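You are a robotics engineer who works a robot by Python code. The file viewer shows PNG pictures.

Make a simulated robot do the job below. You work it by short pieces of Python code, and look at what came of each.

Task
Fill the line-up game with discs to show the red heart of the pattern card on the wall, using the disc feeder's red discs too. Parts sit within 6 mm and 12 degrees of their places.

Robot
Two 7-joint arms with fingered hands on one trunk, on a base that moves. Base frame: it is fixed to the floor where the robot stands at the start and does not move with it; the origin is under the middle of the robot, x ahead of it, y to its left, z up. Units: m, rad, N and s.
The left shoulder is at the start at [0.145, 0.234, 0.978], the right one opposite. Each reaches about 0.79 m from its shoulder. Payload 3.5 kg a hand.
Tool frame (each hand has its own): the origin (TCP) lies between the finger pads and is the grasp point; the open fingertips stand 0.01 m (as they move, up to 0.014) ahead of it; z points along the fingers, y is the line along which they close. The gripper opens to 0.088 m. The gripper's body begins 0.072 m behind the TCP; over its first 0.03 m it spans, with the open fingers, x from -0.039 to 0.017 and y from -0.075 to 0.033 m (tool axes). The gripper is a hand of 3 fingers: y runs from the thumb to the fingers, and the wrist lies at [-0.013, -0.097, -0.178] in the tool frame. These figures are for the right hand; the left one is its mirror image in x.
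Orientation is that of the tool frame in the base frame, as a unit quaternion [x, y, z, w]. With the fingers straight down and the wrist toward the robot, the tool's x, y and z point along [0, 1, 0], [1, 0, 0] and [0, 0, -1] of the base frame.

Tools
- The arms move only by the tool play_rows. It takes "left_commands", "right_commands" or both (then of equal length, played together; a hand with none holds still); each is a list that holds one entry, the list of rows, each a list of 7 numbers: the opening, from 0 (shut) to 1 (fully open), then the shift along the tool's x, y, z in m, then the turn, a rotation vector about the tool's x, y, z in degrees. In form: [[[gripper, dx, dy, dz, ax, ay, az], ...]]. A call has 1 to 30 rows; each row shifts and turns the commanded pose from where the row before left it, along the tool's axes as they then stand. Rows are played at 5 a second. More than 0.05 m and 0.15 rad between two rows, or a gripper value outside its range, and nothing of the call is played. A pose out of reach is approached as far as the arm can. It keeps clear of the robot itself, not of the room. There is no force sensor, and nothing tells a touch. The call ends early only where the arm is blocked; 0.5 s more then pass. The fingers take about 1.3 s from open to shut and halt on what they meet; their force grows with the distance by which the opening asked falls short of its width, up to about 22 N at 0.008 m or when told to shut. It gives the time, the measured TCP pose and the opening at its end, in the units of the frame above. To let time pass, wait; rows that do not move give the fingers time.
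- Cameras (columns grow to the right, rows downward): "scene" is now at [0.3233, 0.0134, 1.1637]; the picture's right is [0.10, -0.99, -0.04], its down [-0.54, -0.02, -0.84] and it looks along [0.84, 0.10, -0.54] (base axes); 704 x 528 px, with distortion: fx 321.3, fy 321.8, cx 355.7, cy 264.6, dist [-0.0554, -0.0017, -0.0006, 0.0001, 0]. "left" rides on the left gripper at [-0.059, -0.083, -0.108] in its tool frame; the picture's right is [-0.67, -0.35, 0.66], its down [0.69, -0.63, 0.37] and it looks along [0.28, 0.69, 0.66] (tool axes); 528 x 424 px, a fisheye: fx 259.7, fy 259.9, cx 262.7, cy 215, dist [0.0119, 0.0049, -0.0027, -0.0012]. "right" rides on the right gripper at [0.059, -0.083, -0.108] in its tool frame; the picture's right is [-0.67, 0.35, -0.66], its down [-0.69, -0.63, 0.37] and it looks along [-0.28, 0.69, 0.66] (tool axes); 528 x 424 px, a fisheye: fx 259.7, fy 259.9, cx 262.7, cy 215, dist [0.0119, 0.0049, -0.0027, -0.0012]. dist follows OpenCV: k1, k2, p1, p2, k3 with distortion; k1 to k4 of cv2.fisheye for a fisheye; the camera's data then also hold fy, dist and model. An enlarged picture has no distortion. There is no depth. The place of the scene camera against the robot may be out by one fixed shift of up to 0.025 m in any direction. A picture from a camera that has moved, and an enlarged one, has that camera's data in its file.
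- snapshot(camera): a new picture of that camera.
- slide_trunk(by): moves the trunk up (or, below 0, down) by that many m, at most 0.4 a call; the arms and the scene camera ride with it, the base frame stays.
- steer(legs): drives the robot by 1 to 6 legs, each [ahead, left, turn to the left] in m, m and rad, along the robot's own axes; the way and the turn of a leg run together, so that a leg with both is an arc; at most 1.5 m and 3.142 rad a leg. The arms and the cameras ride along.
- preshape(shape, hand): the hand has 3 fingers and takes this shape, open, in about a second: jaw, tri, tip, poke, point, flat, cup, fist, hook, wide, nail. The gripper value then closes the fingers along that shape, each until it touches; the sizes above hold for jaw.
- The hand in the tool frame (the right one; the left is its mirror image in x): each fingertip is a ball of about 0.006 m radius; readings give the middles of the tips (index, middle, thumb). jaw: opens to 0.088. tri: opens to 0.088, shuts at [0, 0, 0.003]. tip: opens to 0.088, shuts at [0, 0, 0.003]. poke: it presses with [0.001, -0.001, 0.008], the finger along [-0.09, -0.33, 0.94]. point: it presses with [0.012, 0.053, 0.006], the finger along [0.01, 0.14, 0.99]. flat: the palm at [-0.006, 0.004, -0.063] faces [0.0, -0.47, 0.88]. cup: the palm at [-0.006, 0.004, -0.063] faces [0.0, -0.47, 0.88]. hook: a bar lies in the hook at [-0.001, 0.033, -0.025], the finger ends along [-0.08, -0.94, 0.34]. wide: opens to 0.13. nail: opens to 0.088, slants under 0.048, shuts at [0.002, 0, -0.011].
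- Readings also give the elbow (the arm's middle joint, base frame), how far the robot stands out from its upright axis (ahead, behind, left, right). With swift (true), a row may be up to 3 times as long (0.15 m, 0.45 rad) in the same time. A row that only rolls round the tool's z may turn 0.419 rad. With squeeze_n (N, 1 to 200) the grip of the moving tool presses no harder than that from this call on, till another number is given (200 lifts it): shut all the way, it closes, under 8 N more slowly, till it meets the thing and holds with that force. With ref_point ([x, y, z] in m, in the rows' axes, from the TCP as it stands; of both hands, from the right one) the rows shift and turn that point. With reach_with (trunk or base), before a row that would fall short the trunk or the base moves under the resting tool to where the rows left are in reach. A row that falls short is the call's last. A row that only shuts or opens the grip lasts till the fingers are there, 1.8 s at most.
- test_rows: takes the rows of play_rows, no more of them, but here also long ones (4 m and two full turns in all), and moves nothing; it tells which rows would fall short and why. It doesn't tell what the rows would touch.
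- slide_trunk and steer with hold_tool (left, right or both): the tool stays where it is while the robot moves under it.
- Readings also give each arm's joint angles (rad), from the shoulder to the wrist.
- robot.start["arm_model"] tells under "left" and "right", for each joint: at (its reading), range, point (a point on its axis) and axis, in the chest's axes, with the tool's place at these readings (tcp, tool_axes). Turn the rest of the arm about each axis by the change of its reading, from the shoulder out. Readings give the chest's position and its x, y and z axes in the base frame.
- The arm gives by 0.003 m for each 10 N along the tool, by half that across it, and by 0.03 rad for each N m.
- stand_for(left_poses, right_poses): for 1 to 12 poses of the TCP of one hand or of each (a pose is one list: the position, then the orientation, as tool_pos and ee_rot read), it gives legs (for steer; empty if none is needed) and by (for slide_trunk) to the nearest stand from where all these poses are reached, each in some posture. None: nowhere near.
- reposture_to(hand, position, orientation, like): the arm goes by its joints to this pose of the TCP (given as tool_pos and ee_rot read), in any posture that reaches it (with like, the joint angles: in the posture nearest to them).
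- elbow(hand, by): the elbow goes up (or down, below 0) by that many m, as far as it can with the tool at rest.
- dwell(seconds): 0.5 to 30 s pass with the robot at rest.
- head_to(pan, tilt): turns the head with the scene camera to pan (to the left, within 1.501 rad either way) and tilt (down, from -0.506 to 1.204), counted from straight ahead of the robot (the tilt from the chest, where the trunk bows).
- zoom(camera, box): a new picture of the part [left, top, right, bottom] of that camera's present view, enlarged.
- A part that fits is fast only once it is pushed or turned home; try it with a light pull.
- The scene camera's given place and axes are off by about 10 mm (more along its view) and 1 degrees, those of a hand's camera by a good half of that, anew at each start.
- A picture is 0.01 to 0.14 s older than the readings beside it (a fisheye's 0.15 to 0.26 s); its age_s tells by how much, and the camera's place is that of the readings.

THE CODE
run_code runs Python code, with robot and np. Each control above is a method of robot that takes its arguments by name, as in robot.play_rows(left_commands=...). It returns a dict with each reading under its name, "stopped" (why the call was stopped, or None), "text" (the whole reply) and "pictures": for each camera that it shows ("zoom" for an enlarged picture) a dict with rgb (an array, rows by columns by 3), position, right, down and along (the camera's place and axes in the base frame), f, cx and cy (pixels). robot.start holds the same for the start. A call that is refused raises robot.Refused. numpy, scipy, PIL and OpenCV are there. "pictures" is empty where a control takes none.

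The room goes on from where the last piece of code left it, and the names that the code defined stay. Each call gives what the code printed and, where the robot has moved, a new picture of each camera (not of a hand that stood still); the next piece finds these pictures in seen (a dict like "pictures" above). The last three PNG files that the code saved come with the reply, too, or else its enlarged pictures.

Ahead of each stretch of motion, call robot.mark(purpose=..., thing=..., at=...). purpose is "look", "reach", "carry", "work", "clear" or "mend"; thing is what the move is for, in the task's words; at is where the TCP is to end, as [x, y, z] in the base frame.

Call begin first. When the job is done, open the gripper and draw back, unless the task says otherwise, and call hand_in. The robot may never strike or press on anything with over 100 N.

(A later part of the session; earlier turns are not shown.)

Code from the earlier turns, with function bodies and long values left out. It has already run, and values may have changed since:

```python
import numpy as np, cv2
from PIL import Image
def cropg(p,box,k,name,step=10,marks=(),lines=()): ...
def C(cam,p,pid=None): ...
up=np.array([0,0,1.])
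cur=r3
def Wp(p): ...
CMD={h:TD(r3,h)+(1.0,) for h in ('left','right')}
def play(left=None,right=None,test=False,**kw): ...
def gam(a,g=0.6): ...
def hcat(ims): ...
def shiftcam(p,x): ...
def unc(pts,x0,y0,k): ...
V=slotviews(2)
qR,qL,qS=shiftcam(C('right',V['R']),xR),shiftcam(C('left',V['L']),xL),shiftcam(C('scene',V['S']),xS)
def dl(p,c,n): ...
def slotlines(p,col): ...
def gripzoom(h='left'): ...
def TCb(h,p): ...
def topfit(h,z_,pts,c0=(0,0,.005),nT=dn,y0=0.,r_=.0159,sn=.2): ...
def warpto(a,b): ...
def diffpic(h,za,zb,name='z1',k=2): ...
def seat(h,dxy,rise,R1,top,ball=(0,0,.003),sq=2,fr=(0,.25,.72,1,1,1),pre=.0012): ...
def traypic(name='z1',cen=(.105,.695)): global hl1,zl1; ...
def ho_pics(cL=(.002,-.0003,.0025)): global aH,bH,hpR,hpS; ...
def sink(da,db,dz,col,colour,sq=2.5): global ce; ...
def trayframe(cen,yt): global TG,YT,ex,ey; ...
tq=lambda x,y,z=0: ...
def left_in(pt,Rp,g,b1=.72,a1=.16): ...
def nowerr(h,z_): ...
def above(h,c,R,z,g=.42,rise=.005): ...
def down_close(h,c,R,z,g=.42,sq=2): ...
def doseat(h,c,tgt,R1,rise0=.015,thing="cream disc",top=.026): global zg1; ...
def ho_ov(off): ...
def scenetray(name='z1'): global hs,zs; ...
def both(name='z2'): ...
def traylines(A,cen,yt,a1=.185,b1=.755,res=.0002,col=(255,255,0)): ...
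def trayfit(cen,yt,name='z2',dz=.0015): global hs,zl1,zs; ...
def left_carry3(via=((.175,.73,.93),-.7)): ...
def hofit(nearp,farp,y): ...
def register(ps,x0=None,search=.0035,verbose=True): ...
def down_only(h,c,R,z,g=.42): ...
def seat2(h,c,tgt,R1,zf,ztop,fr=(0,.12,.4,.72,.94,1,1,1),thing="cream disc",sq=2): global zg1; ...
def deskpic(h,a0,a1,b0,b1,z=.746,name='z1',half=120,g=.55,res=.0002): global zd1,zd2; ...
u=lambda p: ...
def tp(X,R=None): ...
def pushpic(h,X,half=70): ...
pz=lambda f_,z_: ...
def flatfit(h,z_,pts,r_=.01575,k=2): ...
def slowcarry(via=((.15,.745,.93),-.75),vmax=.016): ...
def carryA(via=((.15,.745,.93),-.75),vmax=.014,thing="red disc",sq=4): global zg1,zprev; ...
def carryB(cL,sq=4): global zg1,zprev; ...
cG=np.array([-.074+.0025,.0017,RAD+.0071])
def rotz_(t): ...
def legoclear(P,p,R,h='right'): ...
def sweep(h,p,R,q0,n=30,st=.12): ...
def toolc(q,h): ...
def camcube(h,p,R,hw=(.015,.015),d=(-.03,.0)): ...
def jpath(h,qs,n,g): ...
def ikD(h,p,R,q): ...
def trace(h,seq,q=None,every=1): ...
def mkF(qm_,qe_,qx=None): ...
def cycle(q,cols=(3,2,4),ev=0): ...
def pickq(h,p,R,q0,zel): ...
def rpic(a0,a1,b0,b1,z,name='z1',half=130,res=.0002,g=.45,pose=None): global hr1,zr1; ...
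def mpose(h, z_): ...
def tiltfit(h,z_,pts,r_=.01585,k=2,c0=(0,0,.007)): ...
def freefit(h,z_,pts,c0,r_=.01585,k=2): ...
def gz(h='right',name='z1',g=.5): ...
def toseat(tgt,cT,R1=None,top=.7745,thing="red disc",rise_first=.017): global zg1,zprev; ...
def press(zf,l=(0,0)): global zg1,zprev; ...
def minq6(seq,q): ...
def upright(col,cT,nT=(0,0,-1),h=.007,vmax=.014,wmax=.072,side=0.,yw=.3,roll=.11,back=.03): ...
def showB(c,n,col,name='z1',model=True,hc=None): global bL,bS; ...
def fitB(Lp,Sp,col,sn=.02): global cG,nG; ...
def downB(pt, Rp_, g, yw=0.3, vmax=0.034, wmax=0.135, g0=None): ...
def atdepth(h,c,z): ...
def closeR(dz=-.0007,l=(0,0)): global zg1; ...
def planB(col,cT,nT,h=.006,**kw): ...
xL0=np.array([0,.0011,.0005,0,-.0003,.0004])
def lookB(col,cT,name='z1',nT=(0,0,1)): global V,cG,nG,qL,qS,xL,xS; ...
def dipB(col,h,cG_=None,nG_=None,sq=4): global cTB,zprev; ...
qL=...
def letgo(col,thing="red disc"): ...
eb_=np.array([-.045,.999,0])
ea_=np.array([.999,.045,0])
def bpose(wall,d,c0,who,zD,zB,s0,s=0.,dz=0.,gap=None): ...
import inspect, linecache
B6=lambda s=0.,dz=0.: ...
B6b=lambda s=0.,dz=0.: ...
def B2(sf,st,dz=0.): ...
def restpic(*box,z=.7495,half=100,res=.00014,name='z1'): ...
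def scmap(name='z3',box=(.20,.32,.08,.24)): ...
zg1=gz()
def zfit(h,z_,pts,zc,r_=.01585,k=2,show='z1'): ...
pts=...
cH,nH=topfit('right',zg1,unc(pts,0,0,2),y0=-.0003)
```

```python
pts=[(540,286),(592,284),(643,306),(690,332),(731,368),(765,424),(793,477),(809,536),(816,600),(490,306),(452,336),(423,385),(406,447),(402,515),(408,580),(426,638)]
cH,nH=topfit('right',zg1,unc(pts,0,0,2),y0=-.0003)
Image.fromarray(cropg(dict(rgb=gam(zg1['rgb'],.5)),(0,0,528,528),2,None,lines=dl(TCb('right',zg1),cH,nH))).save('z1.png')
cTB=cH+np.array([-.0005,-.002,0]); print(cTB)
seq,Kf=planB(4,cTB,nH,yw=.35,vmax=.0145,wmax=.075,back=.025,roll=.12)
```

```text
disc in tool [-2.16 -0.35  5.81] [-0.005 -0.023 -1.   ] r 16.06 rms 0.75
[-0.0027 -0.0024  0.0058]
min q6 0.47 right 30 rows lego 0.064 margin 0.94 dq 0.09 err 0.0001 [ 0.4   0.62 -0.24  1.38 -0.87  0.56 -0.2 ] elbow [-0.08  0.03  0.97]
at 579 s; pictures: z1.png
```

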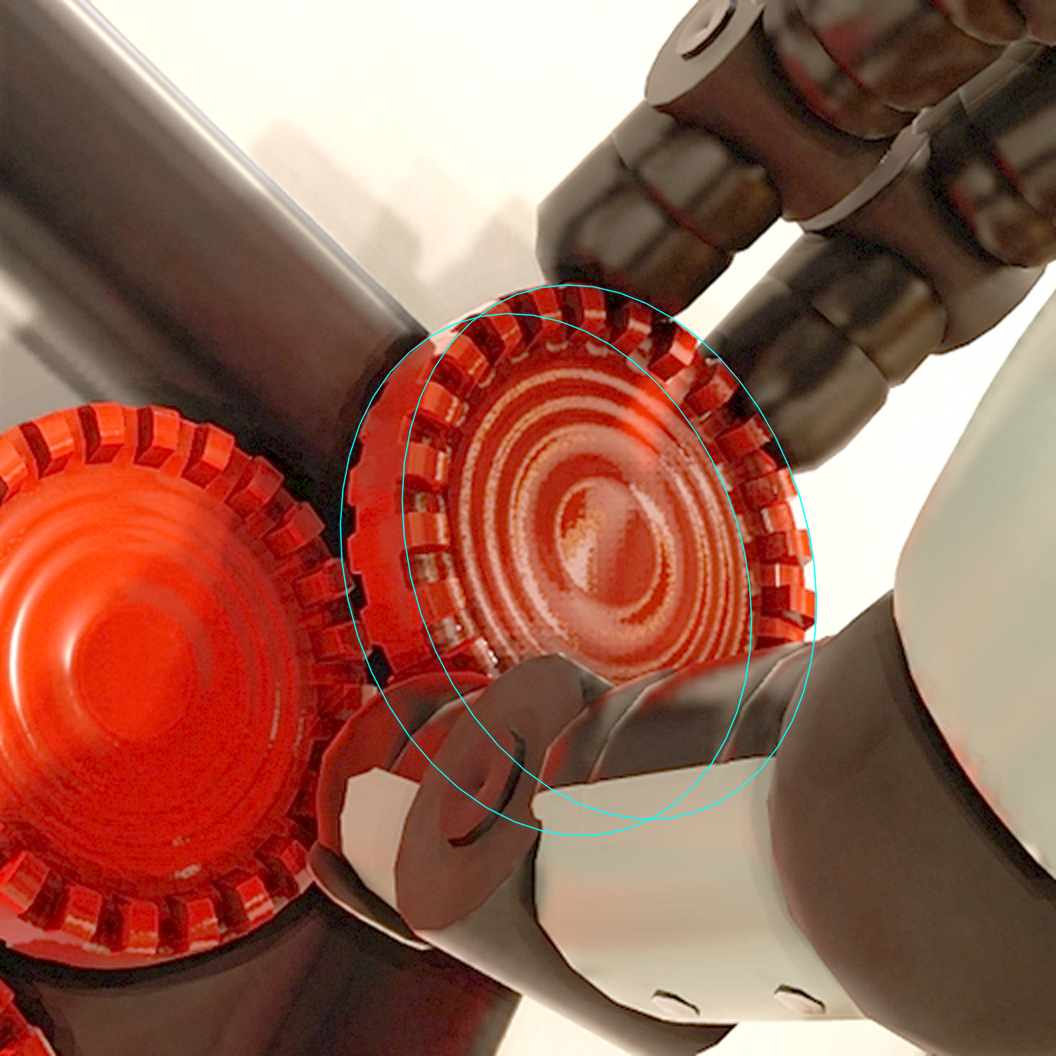

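```python
assert len(seq)<=30
robot.mark(purpose="carry", thing="red disc to column 4", at=Wp(Kf[0]-up*.009))
zprev=zg1; play(right=seq,squeeze_n=4)
lookB(4,cTB,nT=-nH); diffpic('right',zprev,V['R'],'z2',k=1)
```

```text
right t=585.0 [0.3894 0.1402 0.9413] err [ 0.  -0.4 -0.1] open 0.027 tips [0.005, 0.0178, 0.0027] [-0.0006, -0.0205, 0.0021] q [ 0.41  0.62 -0.24  1.37 -0.86  0.56 -0.21]
by pose: u 0.59 w 0.28 h 5.60 [-0.002  1.    -0.   ] xL [-3.6  0.   3.5 -0.1 -0.5 -4.2] xS [ 0.8  2.2 -2.4 -0.1  0.6  1. ]
at 585 s; pictures: scene, right, z1.png, z2.png
```

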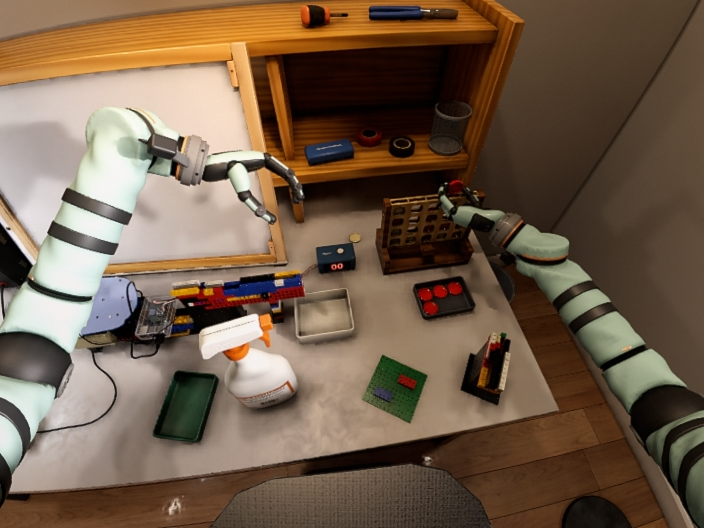

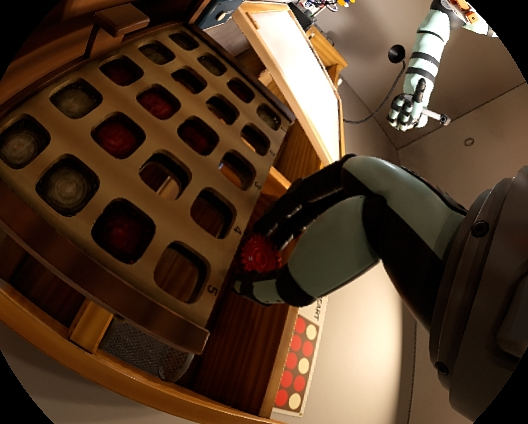

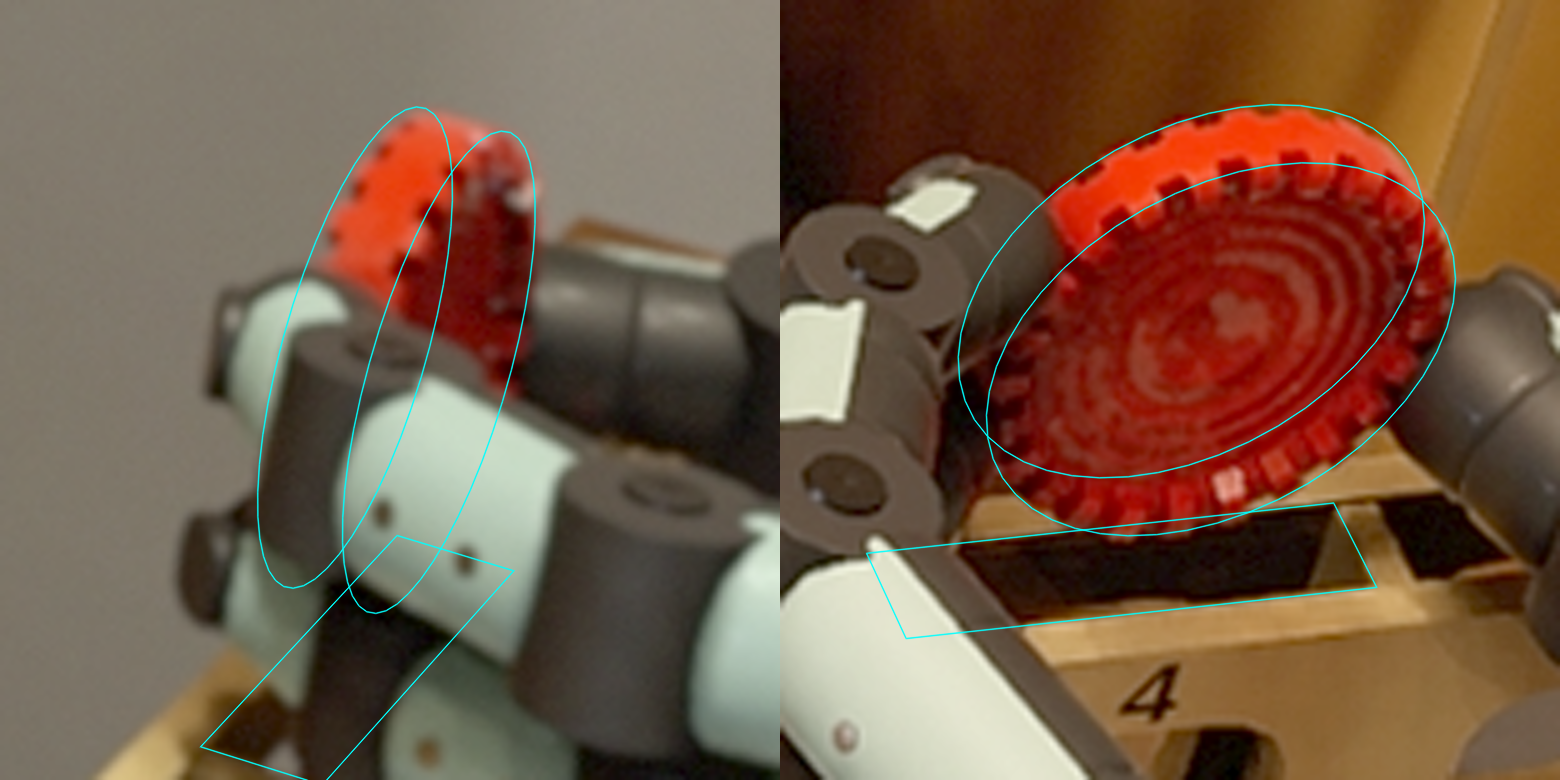

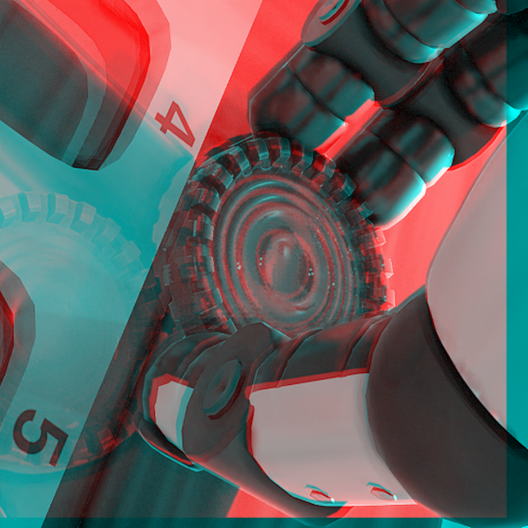

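```python
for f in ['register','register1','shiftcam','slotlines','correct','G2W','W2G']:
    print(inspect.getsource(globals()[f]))
def showreg(name='z1',k=1.5):
    ims=[]
    for q_ in (qL,qS):
        h,w=q_['rgb'].shape[:2]; L=[]
        for c_ in range(1,6): L+=slotlines(q_,c_)
        ims.append(cropg(dict(rgb=gam(q_['rgb'],.55)),(0,0,w,h),k*528/w,None,lines=L))
    Image.fromarray(hcat(ims)).save(name+'.png')
showreg()
```

```text
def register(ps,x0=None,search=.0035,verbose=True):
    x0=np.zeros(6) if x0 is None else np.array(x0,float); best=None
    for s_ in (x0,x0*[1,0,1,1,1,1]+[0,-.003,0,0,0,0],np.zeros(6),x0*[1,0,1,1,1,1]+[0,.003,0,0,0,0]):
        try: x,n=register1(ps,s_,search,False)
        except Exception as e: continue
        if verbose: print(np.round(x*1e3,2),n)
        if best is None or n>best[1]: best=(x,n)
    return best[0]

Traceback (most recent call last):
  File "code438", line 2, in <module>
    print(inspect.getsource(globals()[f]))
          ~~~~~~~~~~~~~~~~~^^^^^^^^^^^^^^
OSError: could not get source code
at 585 s; pictures: none, as the robot has not moved
```

```python
def showreg(name='z1',k=1.5,qs=None):
    ims=[]
    for q_ in qs or (qL,qS):
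        h,w=q_['rgb'].shape[:2]; L=[]
        for c_ in range(1,6): L+=slotlines(q_,c_)
        ims.append(cropg(dict(rgb=gam(q_['rgb'],.55)),(0,0,w,h),k*528/w,None,lines=L))
    Image.fromarray(hcat(ims)).save(name+'.png')
showreg()
showreg('z2',qs=[shiftcam(C('left',V['L']),xL0),C('left',V['L'])])
print(nowerr('left',V['L']))
```

```text
(array([ 1.9, -0.2, -0.3]), array([0.0003, 0.0023, 0.0021]))
at 585 s; pictures: z1.png, z2.png
```

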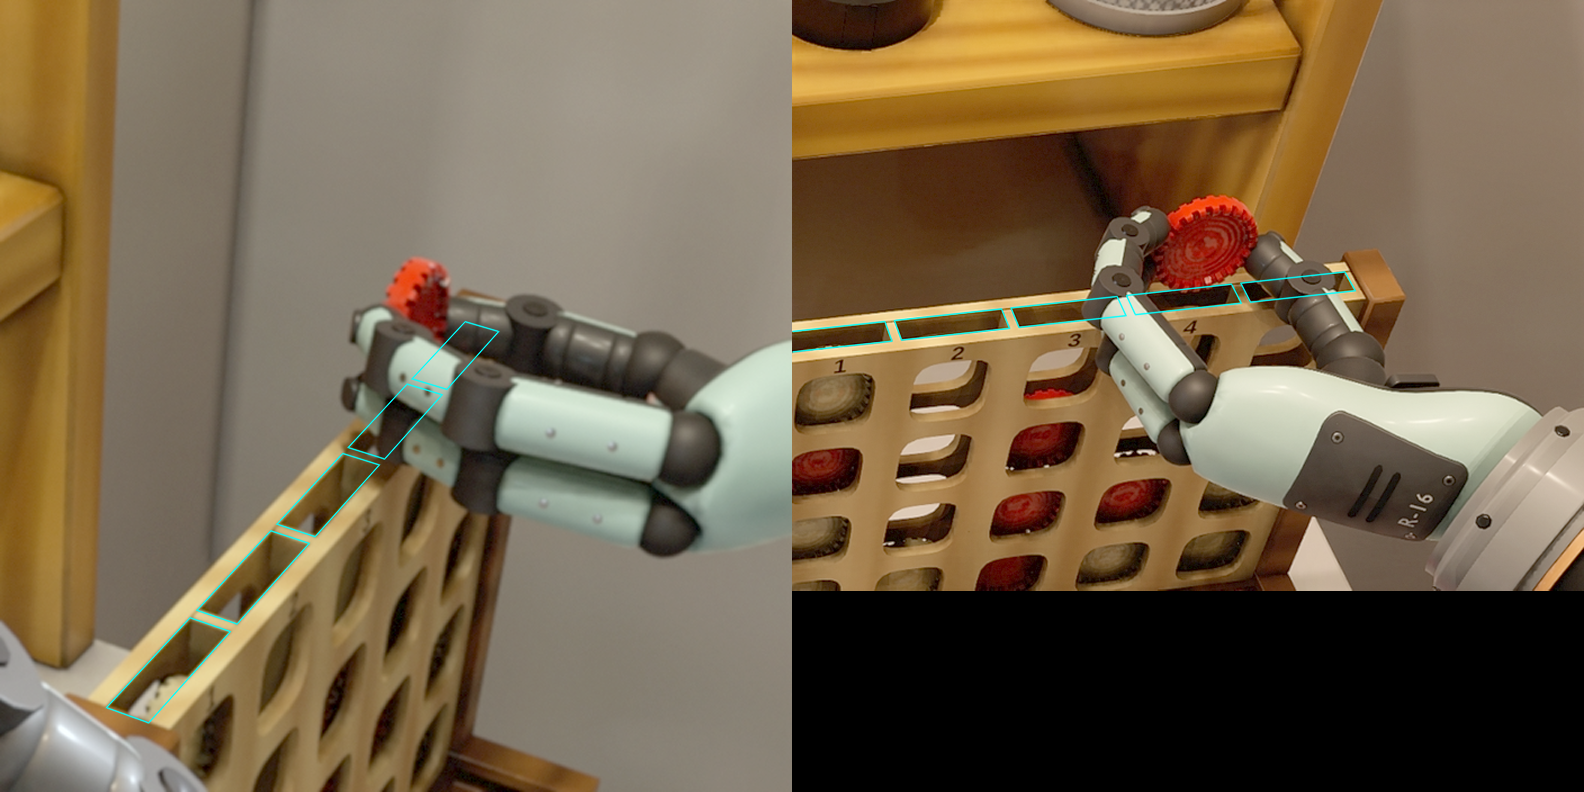

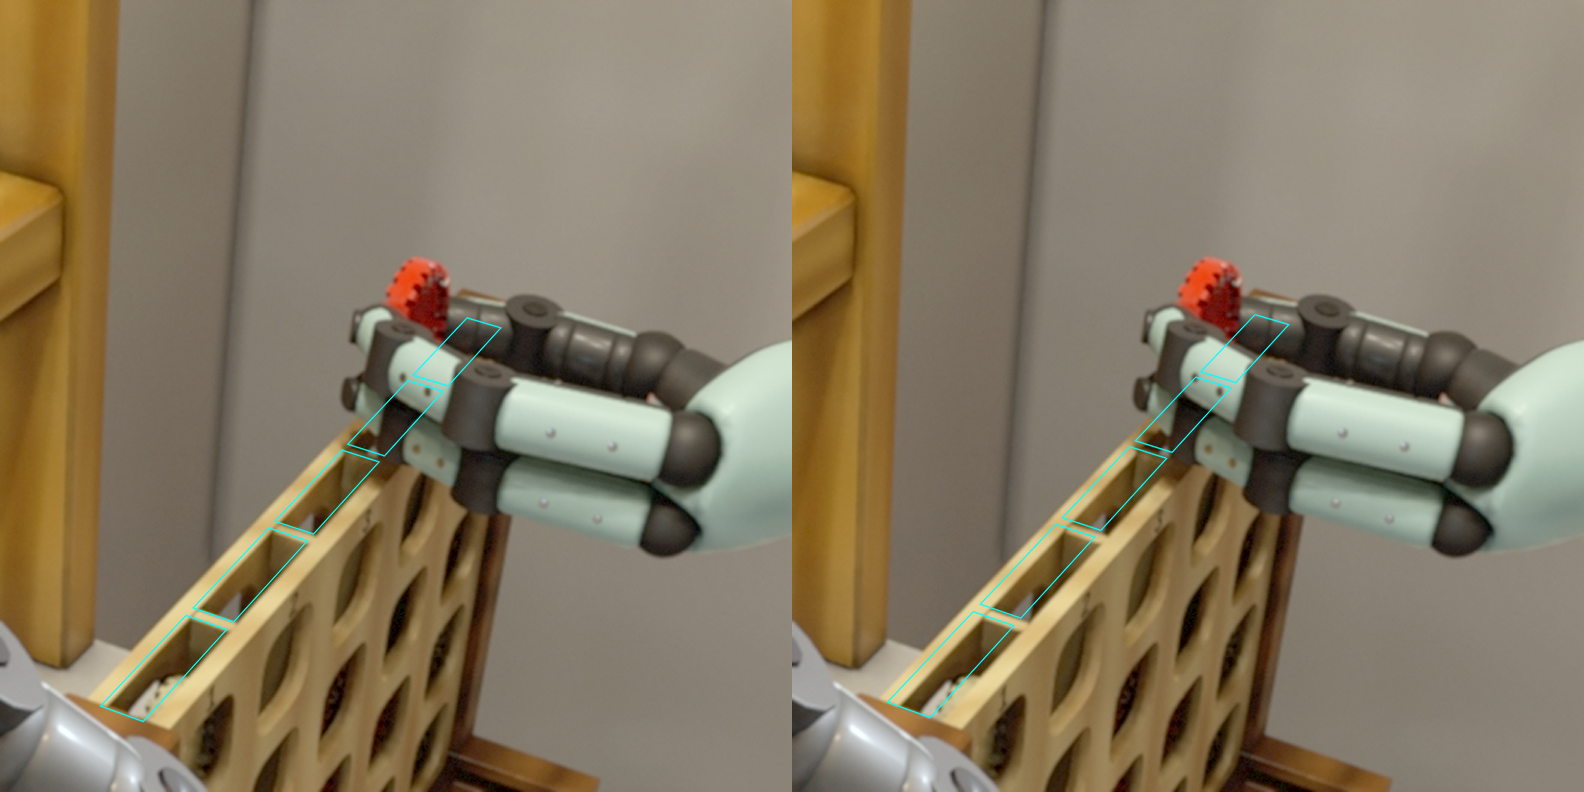

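```python
Lp=[(328,243),(346,197),(372,152),(400,121),(430,108),(465,113),(505,125),(530,150),(543,200),(543,250),(537,305),(528,360),(520,395)]
Sp=[(1055,192),(1095,163),(1140,140),(1195,117),(1255,108),(1315,110),(1365,126),(1400,155),(1425,205),(1445,250),(1452,290),(1440,335),(1412,380),(1380,425),(1335,465),(1285,497),(1230,515),(1180,524),(1120,528),(1070,520),(1030,502),(1000,472),(988,430)]
fitB(Lp,Sp,4,sn=.01)
```

```text
LS: u -0.02 w -0.73 n [ 0.006  1.    -0.005] foot w -0.80 h 6.53 pad [-0.64 -0.81] rms 0.57
at 585 s; pictures: z1.png
```

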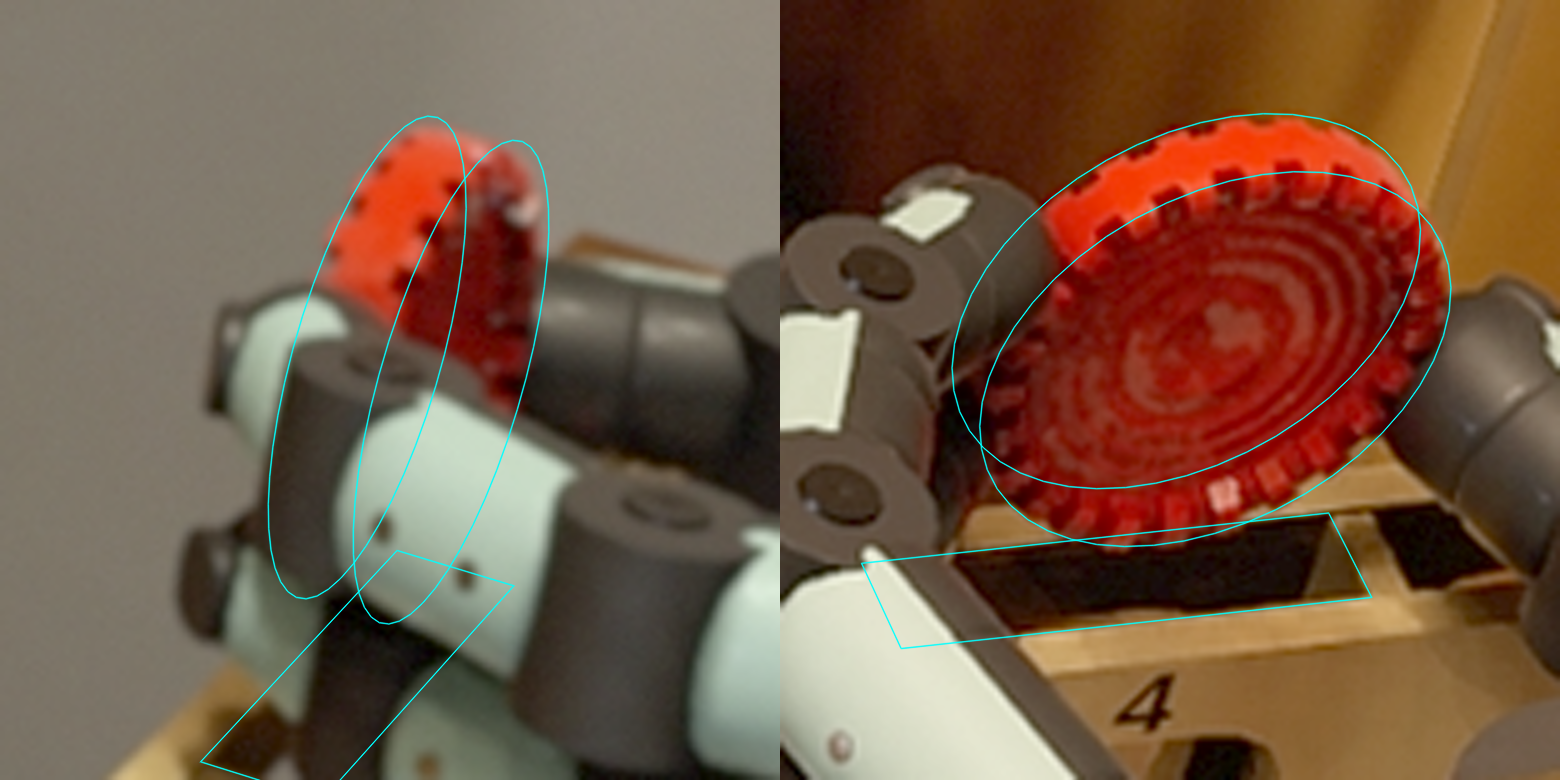

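```python
dipB(4,-.003,cG_=cG+np.array([0,.0007,0]),nG_=(.003,1,-.002))
```

```text
disc in hand by L,S [-3.5 -1.6  4.8]
corr [ 0.03 -0.04 -9.54] [-0.    -0.002  0.003]
right t=586.1 [0.3909 0.1385 0.933 ] err [ 1.5 -2.   1.1] open 0.0254 tips [0.005, 0.0178, 0.0027] [0.0001, -0.0215, 0.0032] q [ 0.4   0.61 -0.24  1.34 -0.86  0.59 -0.25]
by pose: u 2.18 w 0.19 h -1.72 [-0.001  1.     0.   ] xL [-3.4 -0.2  3.5 -0.  -0.9 -2.5] xS [ 0.4  1.  -1.3 -0.   0.7 -0.3]
at 588 s; pictures: scene, right, z1.png, z2.png
```

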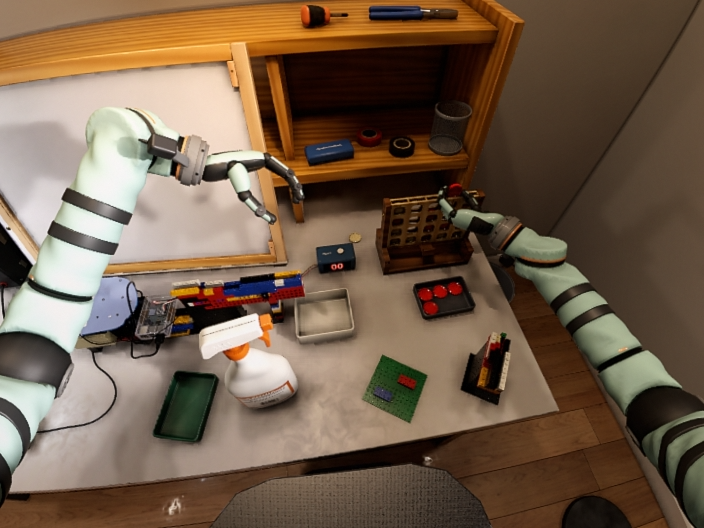

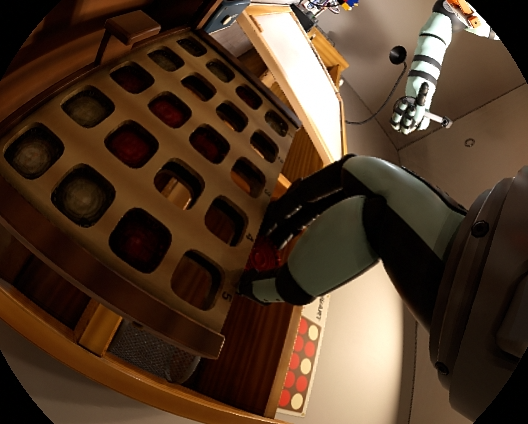

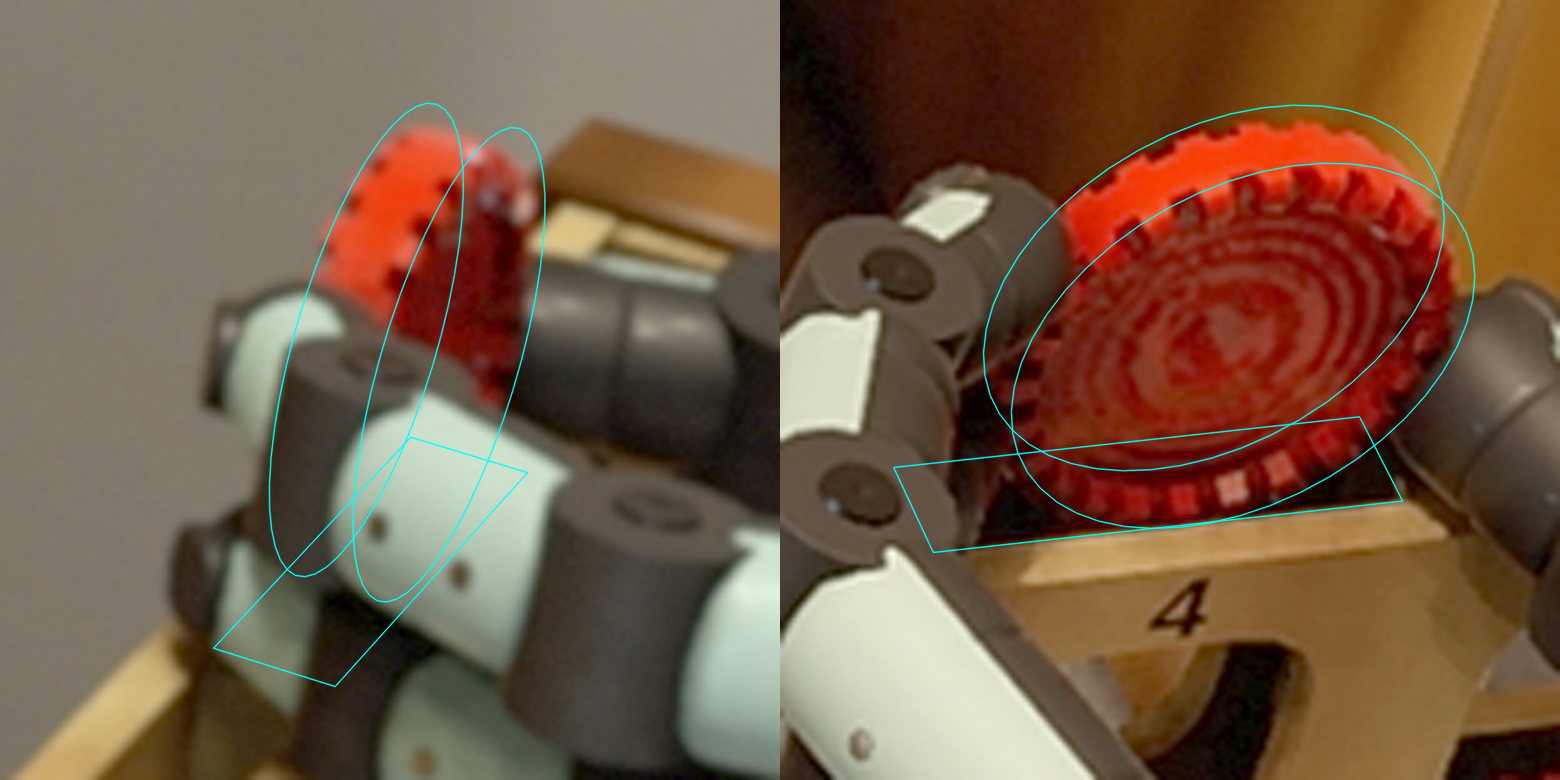

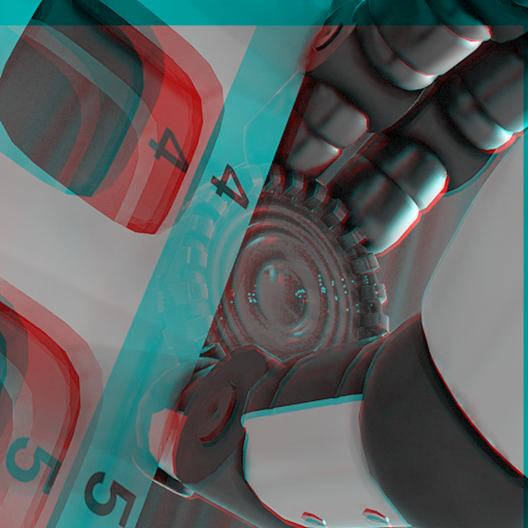

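```python
Lp=[(318,245),(340,205),(368,160),(395,133),(425,125),(460,130),(500,143),(525,168),(536,210),(534,255),(527,310),(518,365),(510,400)]
Sp=[(1066,200),(1105,175),(1150,150),(1200,130),(1262,121),(1320,124),(1372,140),(1408,168),(1435,215),(1452,260),(1457,300),(1446,345),(1420,388),(1388,432),(1340,472),(1290,497),(1235,512),(1080,520),(1040,503),(1012,472),(998,430)]
fitB(Lp,Sp,4,sn=.01)
```

```text
LS: u 1.69 w 0.54 n [ 0.008  1.    -0.002] foot w 0.51 h -2.86 pad [-0.12 -0.77] rms 0.48
at 588 s; pictures: z1.png
```

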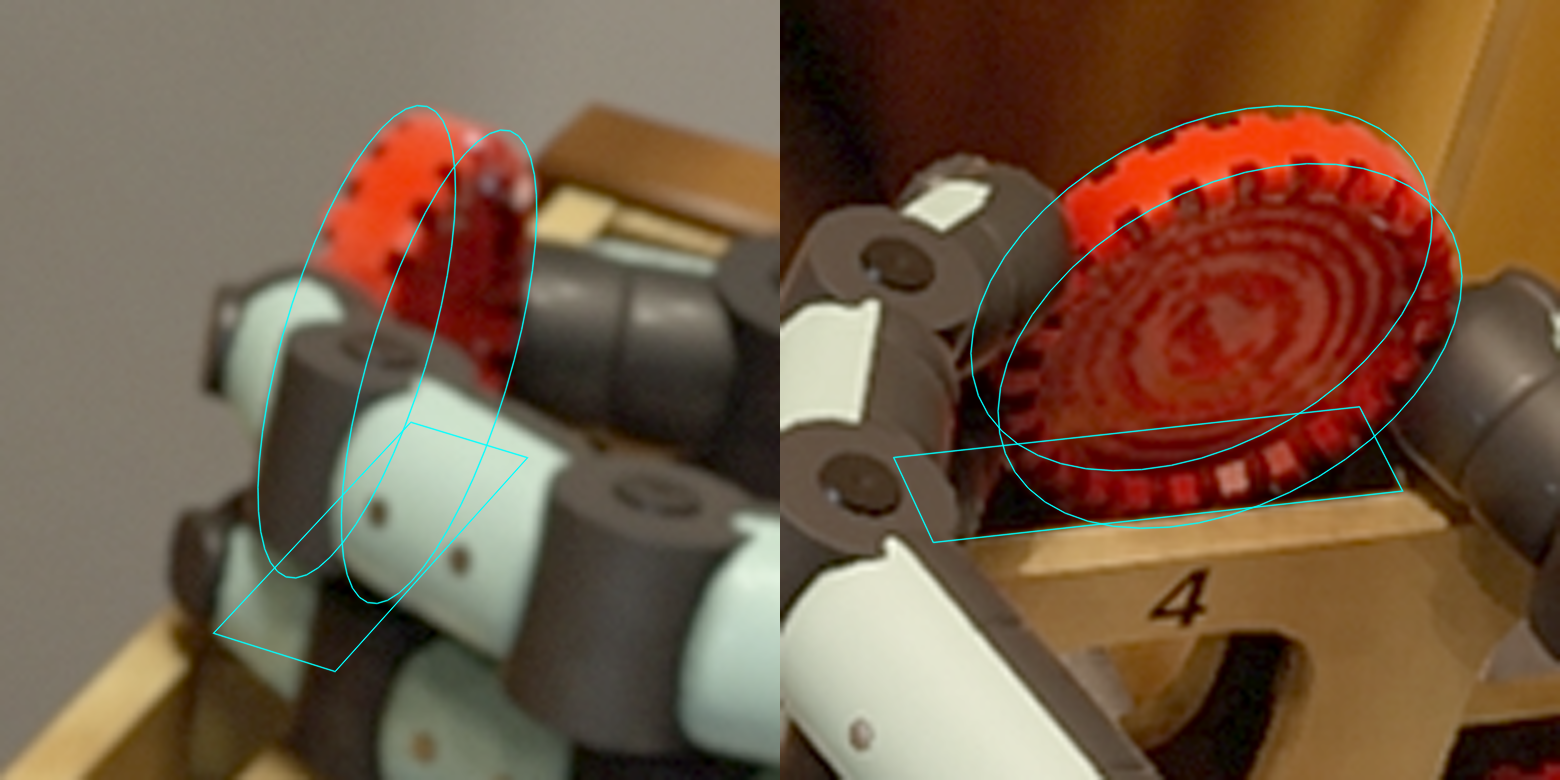

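```python
letgo(4)
```

```text
right t=589.6 [0.3874 0.1384 0.9348] err [-0.  -2.1  0.4] open 0.0399 tips [0.0052, 0.0261, 0.0034] [0.0002, -0.0273, 0.0034] q [ 0.4   0.61 -0.24  1.35 -0.86  0.58 -0.24]
at 591 s; pictures: scene, right, z1.png, z2.png
```

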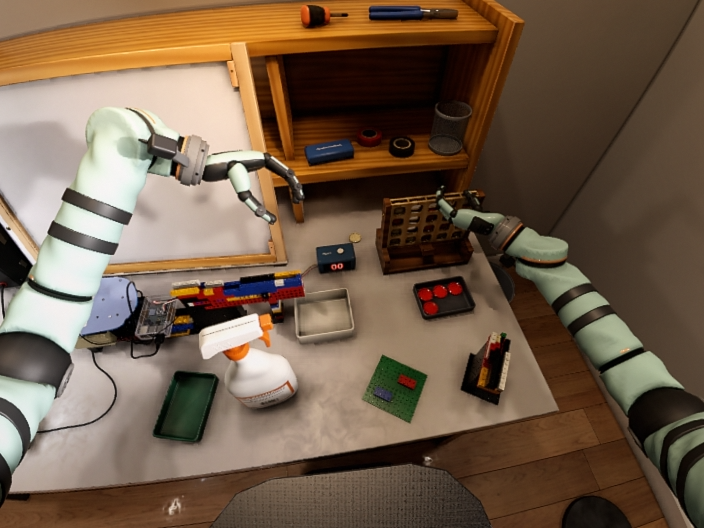

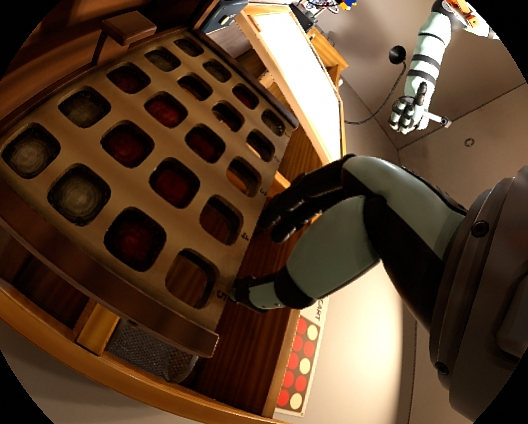

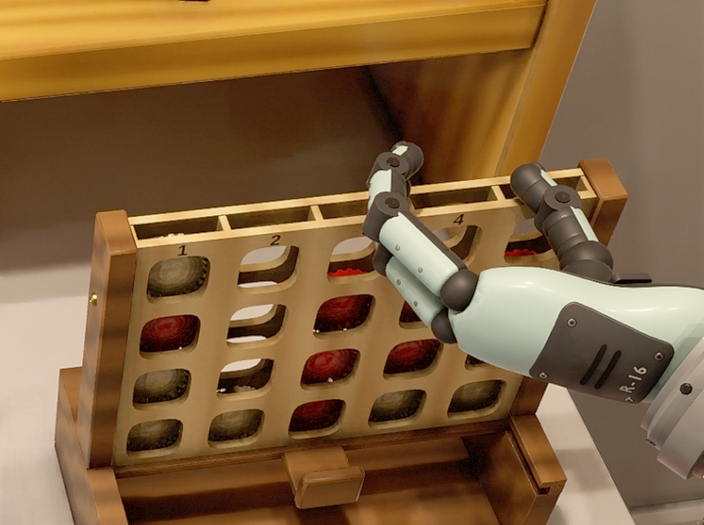

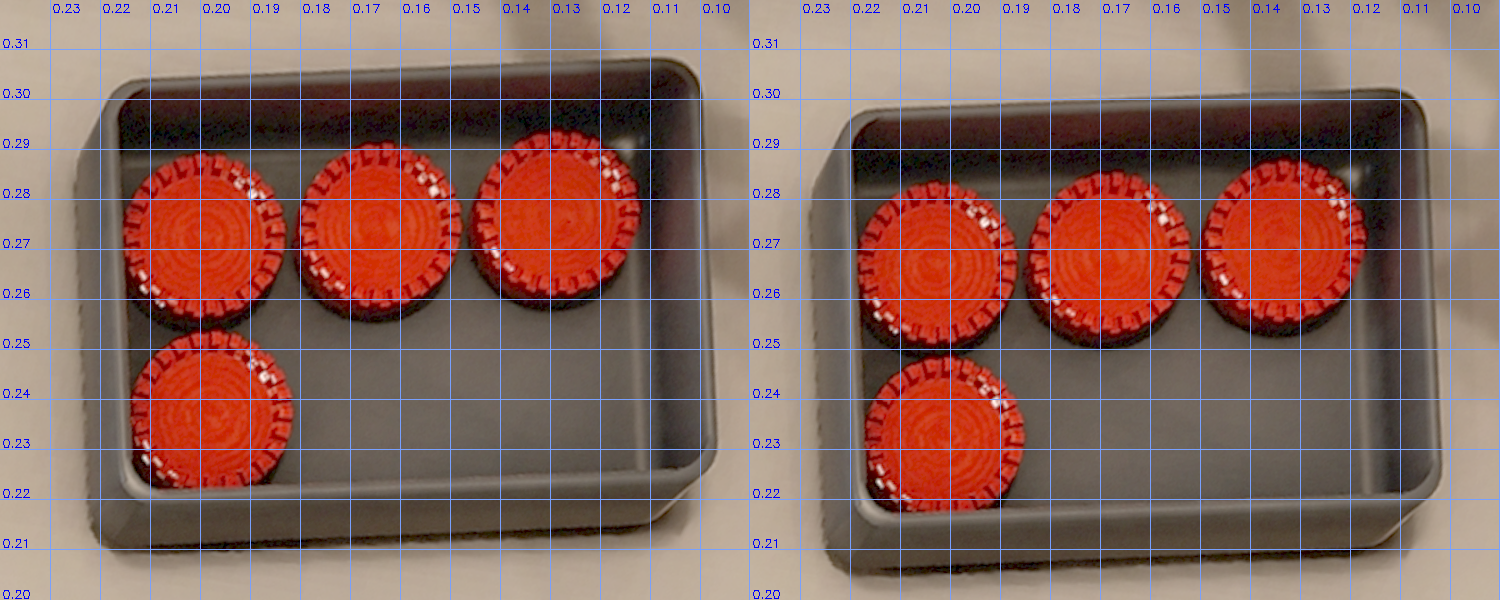

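```python
t4=np.array([.2372,.1977,0]); wall4=t4+eb_*.0208
ph,Rh,gh=bpose(wall4,-eb_,t4,'thumb',.7535,.7572,.0055,dz=.012); print(ph,gh,np.round(Rh[:,2],2))
robot.mark(purpose="reach", thing="red disc in the black tray", at=Wp(ph-up*.012))
seq=downB(ph,Rh,gh,.3); seq[0]=(seq[0][0],seq[0][1],.46)
o=play(right=seq,test=True)
```

```text
[0.2351 0.1991 0.7703] 0.033807155371573985 [-0.01  0.23 -0.97]
min q6 0.50 right 16 rows lego 0.025 margin 0.94 dq 0.15 err 0.0001 [ 0.89  0.88 -1.25  1.11 -1.08  1.18  1.  ] elbow [0.02 0.   1.07]
TEST every row is in reach
right fingertips at the last pose, as now bent (base frame): [[1.295, -0.466, 0.773], [1.306, -0.457, 0.772], [1.331, -0.503, 0.761]]
at 591 s; pictures: scene
```

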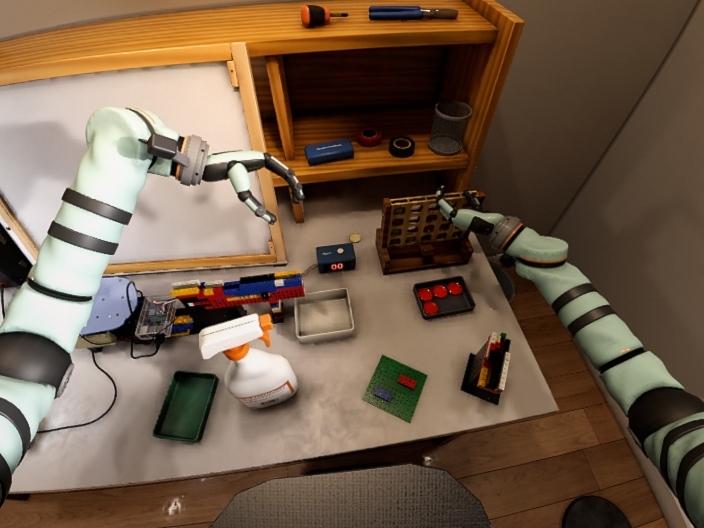

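```python
play(right=seq,squeeze_n=12)
rpic(.205,.295,.15,.25,.7495,half=90,res=.00013); scmap(); print(cur['right_fingertips'])
```

```text
right t=594.8 [0.2335 0.199  0.7726] err [-1.6 -0.1  2.3] open 0.0034 tips [0.005, 0.0072, 0.0031] [-0.0004, -0.0073, 0.0019] q [ 0.9   0.88 -1.25  1.11 -1.08  1.19  1.  ]
pose err [-0.4 -0.1  1.5]
[[0.005, 0.0072, 0.0031], [-0.0091, 0.0079, 0.0027], [-0.0004, -0.0073, 0.0019]]
at 595 s; pictures: scene, right, z1.png, z3.png
```

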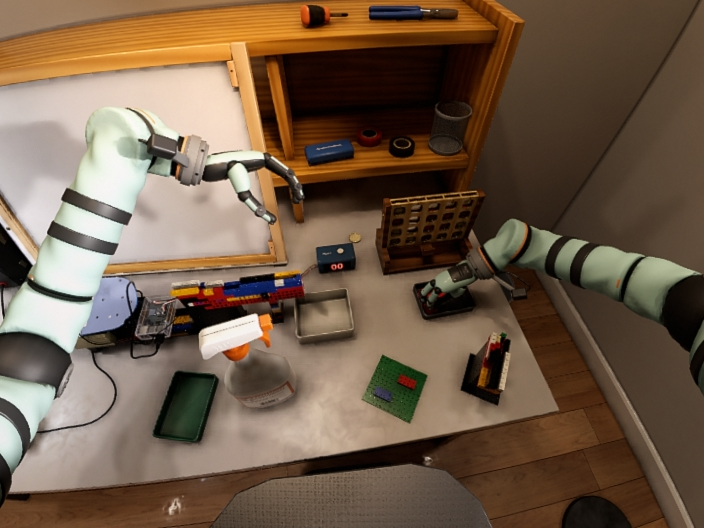

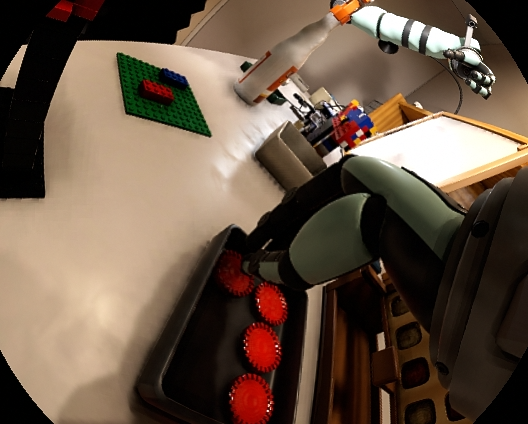

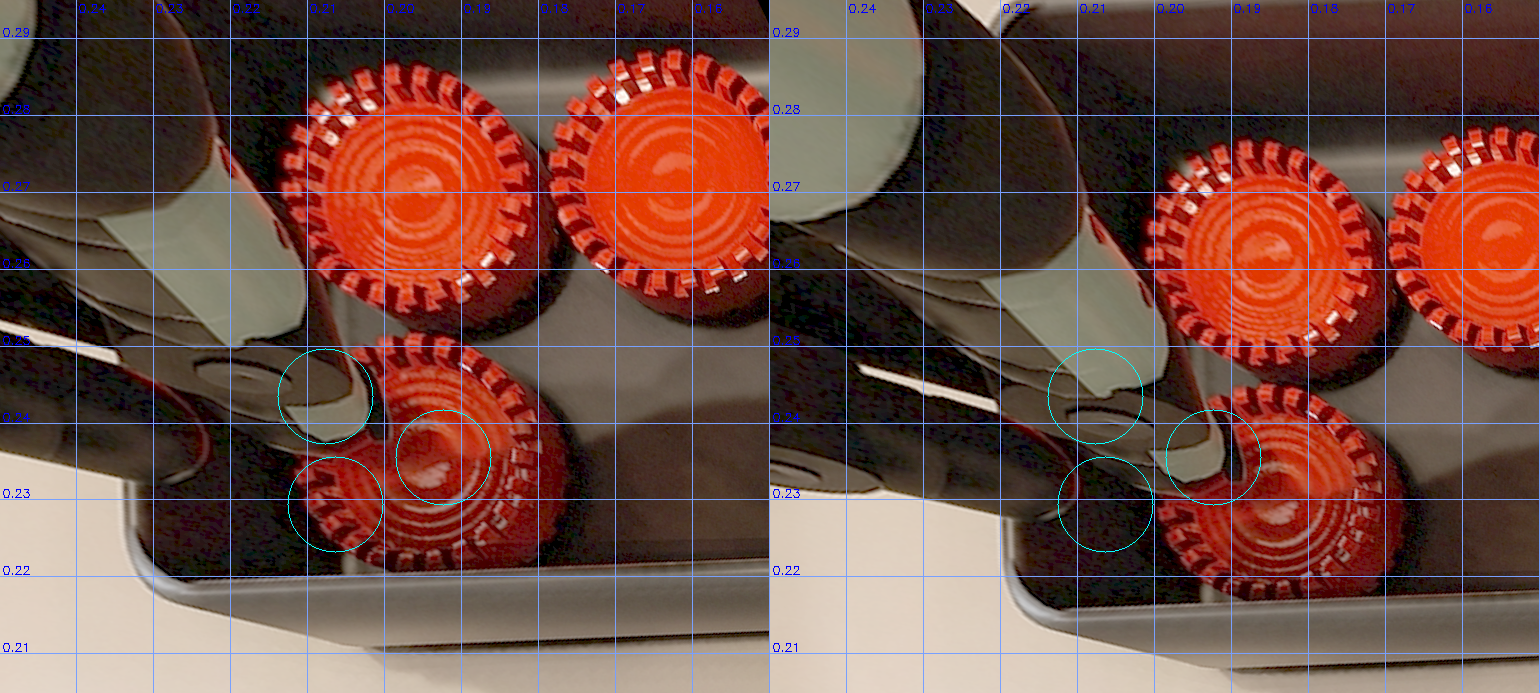

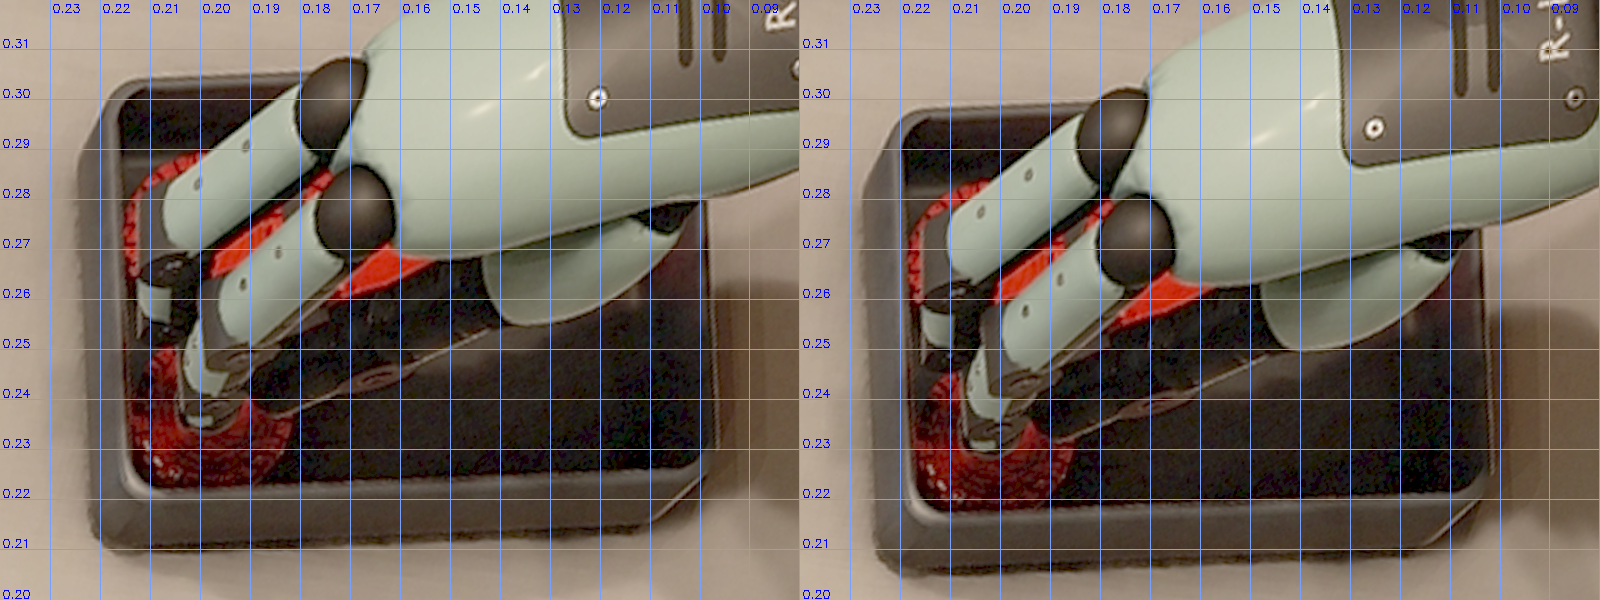

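```python
s4=ea_*.0015+eb_*.001
B4=lambda s=0.,dz=0.,zD=.7533:bpose(wall4+s4,-eb_,t4+s4,'thumb',zD,.7570,.0055,s=s,dz=dz)
robot.mark(purpose="work", thing="red disc, slid to where the fingers fit round it, the tray held by its wall", at=Wp(B4(.024)[0]))
g0=CMD['right'][2]
seq=[B4(dz=z) for z in (.009,.0045,.0012,0)]; seq=[(p,R,g0) for p,R,g in seq]
zg0=gripzoom('right')
play(right=seq,squeeze_n=12)
rpic(.205,.295,.15,.25,.7495,half=90,res=.00013); zg1=gz(name='z2')
```

```text
right t=596.1 [0.2376 0.1992 0.7615] err [ 1.  -0.9  3.4] open 0.0031 tips [0.005, 0.0072, 0.0031] [0.0, -0.0047, 0.0018] q [ 0.9   0.84 -1.25  1.04 -1.08  1.21  0.96]
pose err [ 1.2 -1.4  2.4]
(array([ 1.4, -2. ,  1.3]), array([ 0.002 , -0.0006,  0.0037])) [[0.005, 0.0072, 0.0031], [-0.0091, 0.0079, 0.0027], [0.0, -0.0047, 0.0018]]
at 596 s; pictures: scene, right, z1.png, z2.png
```

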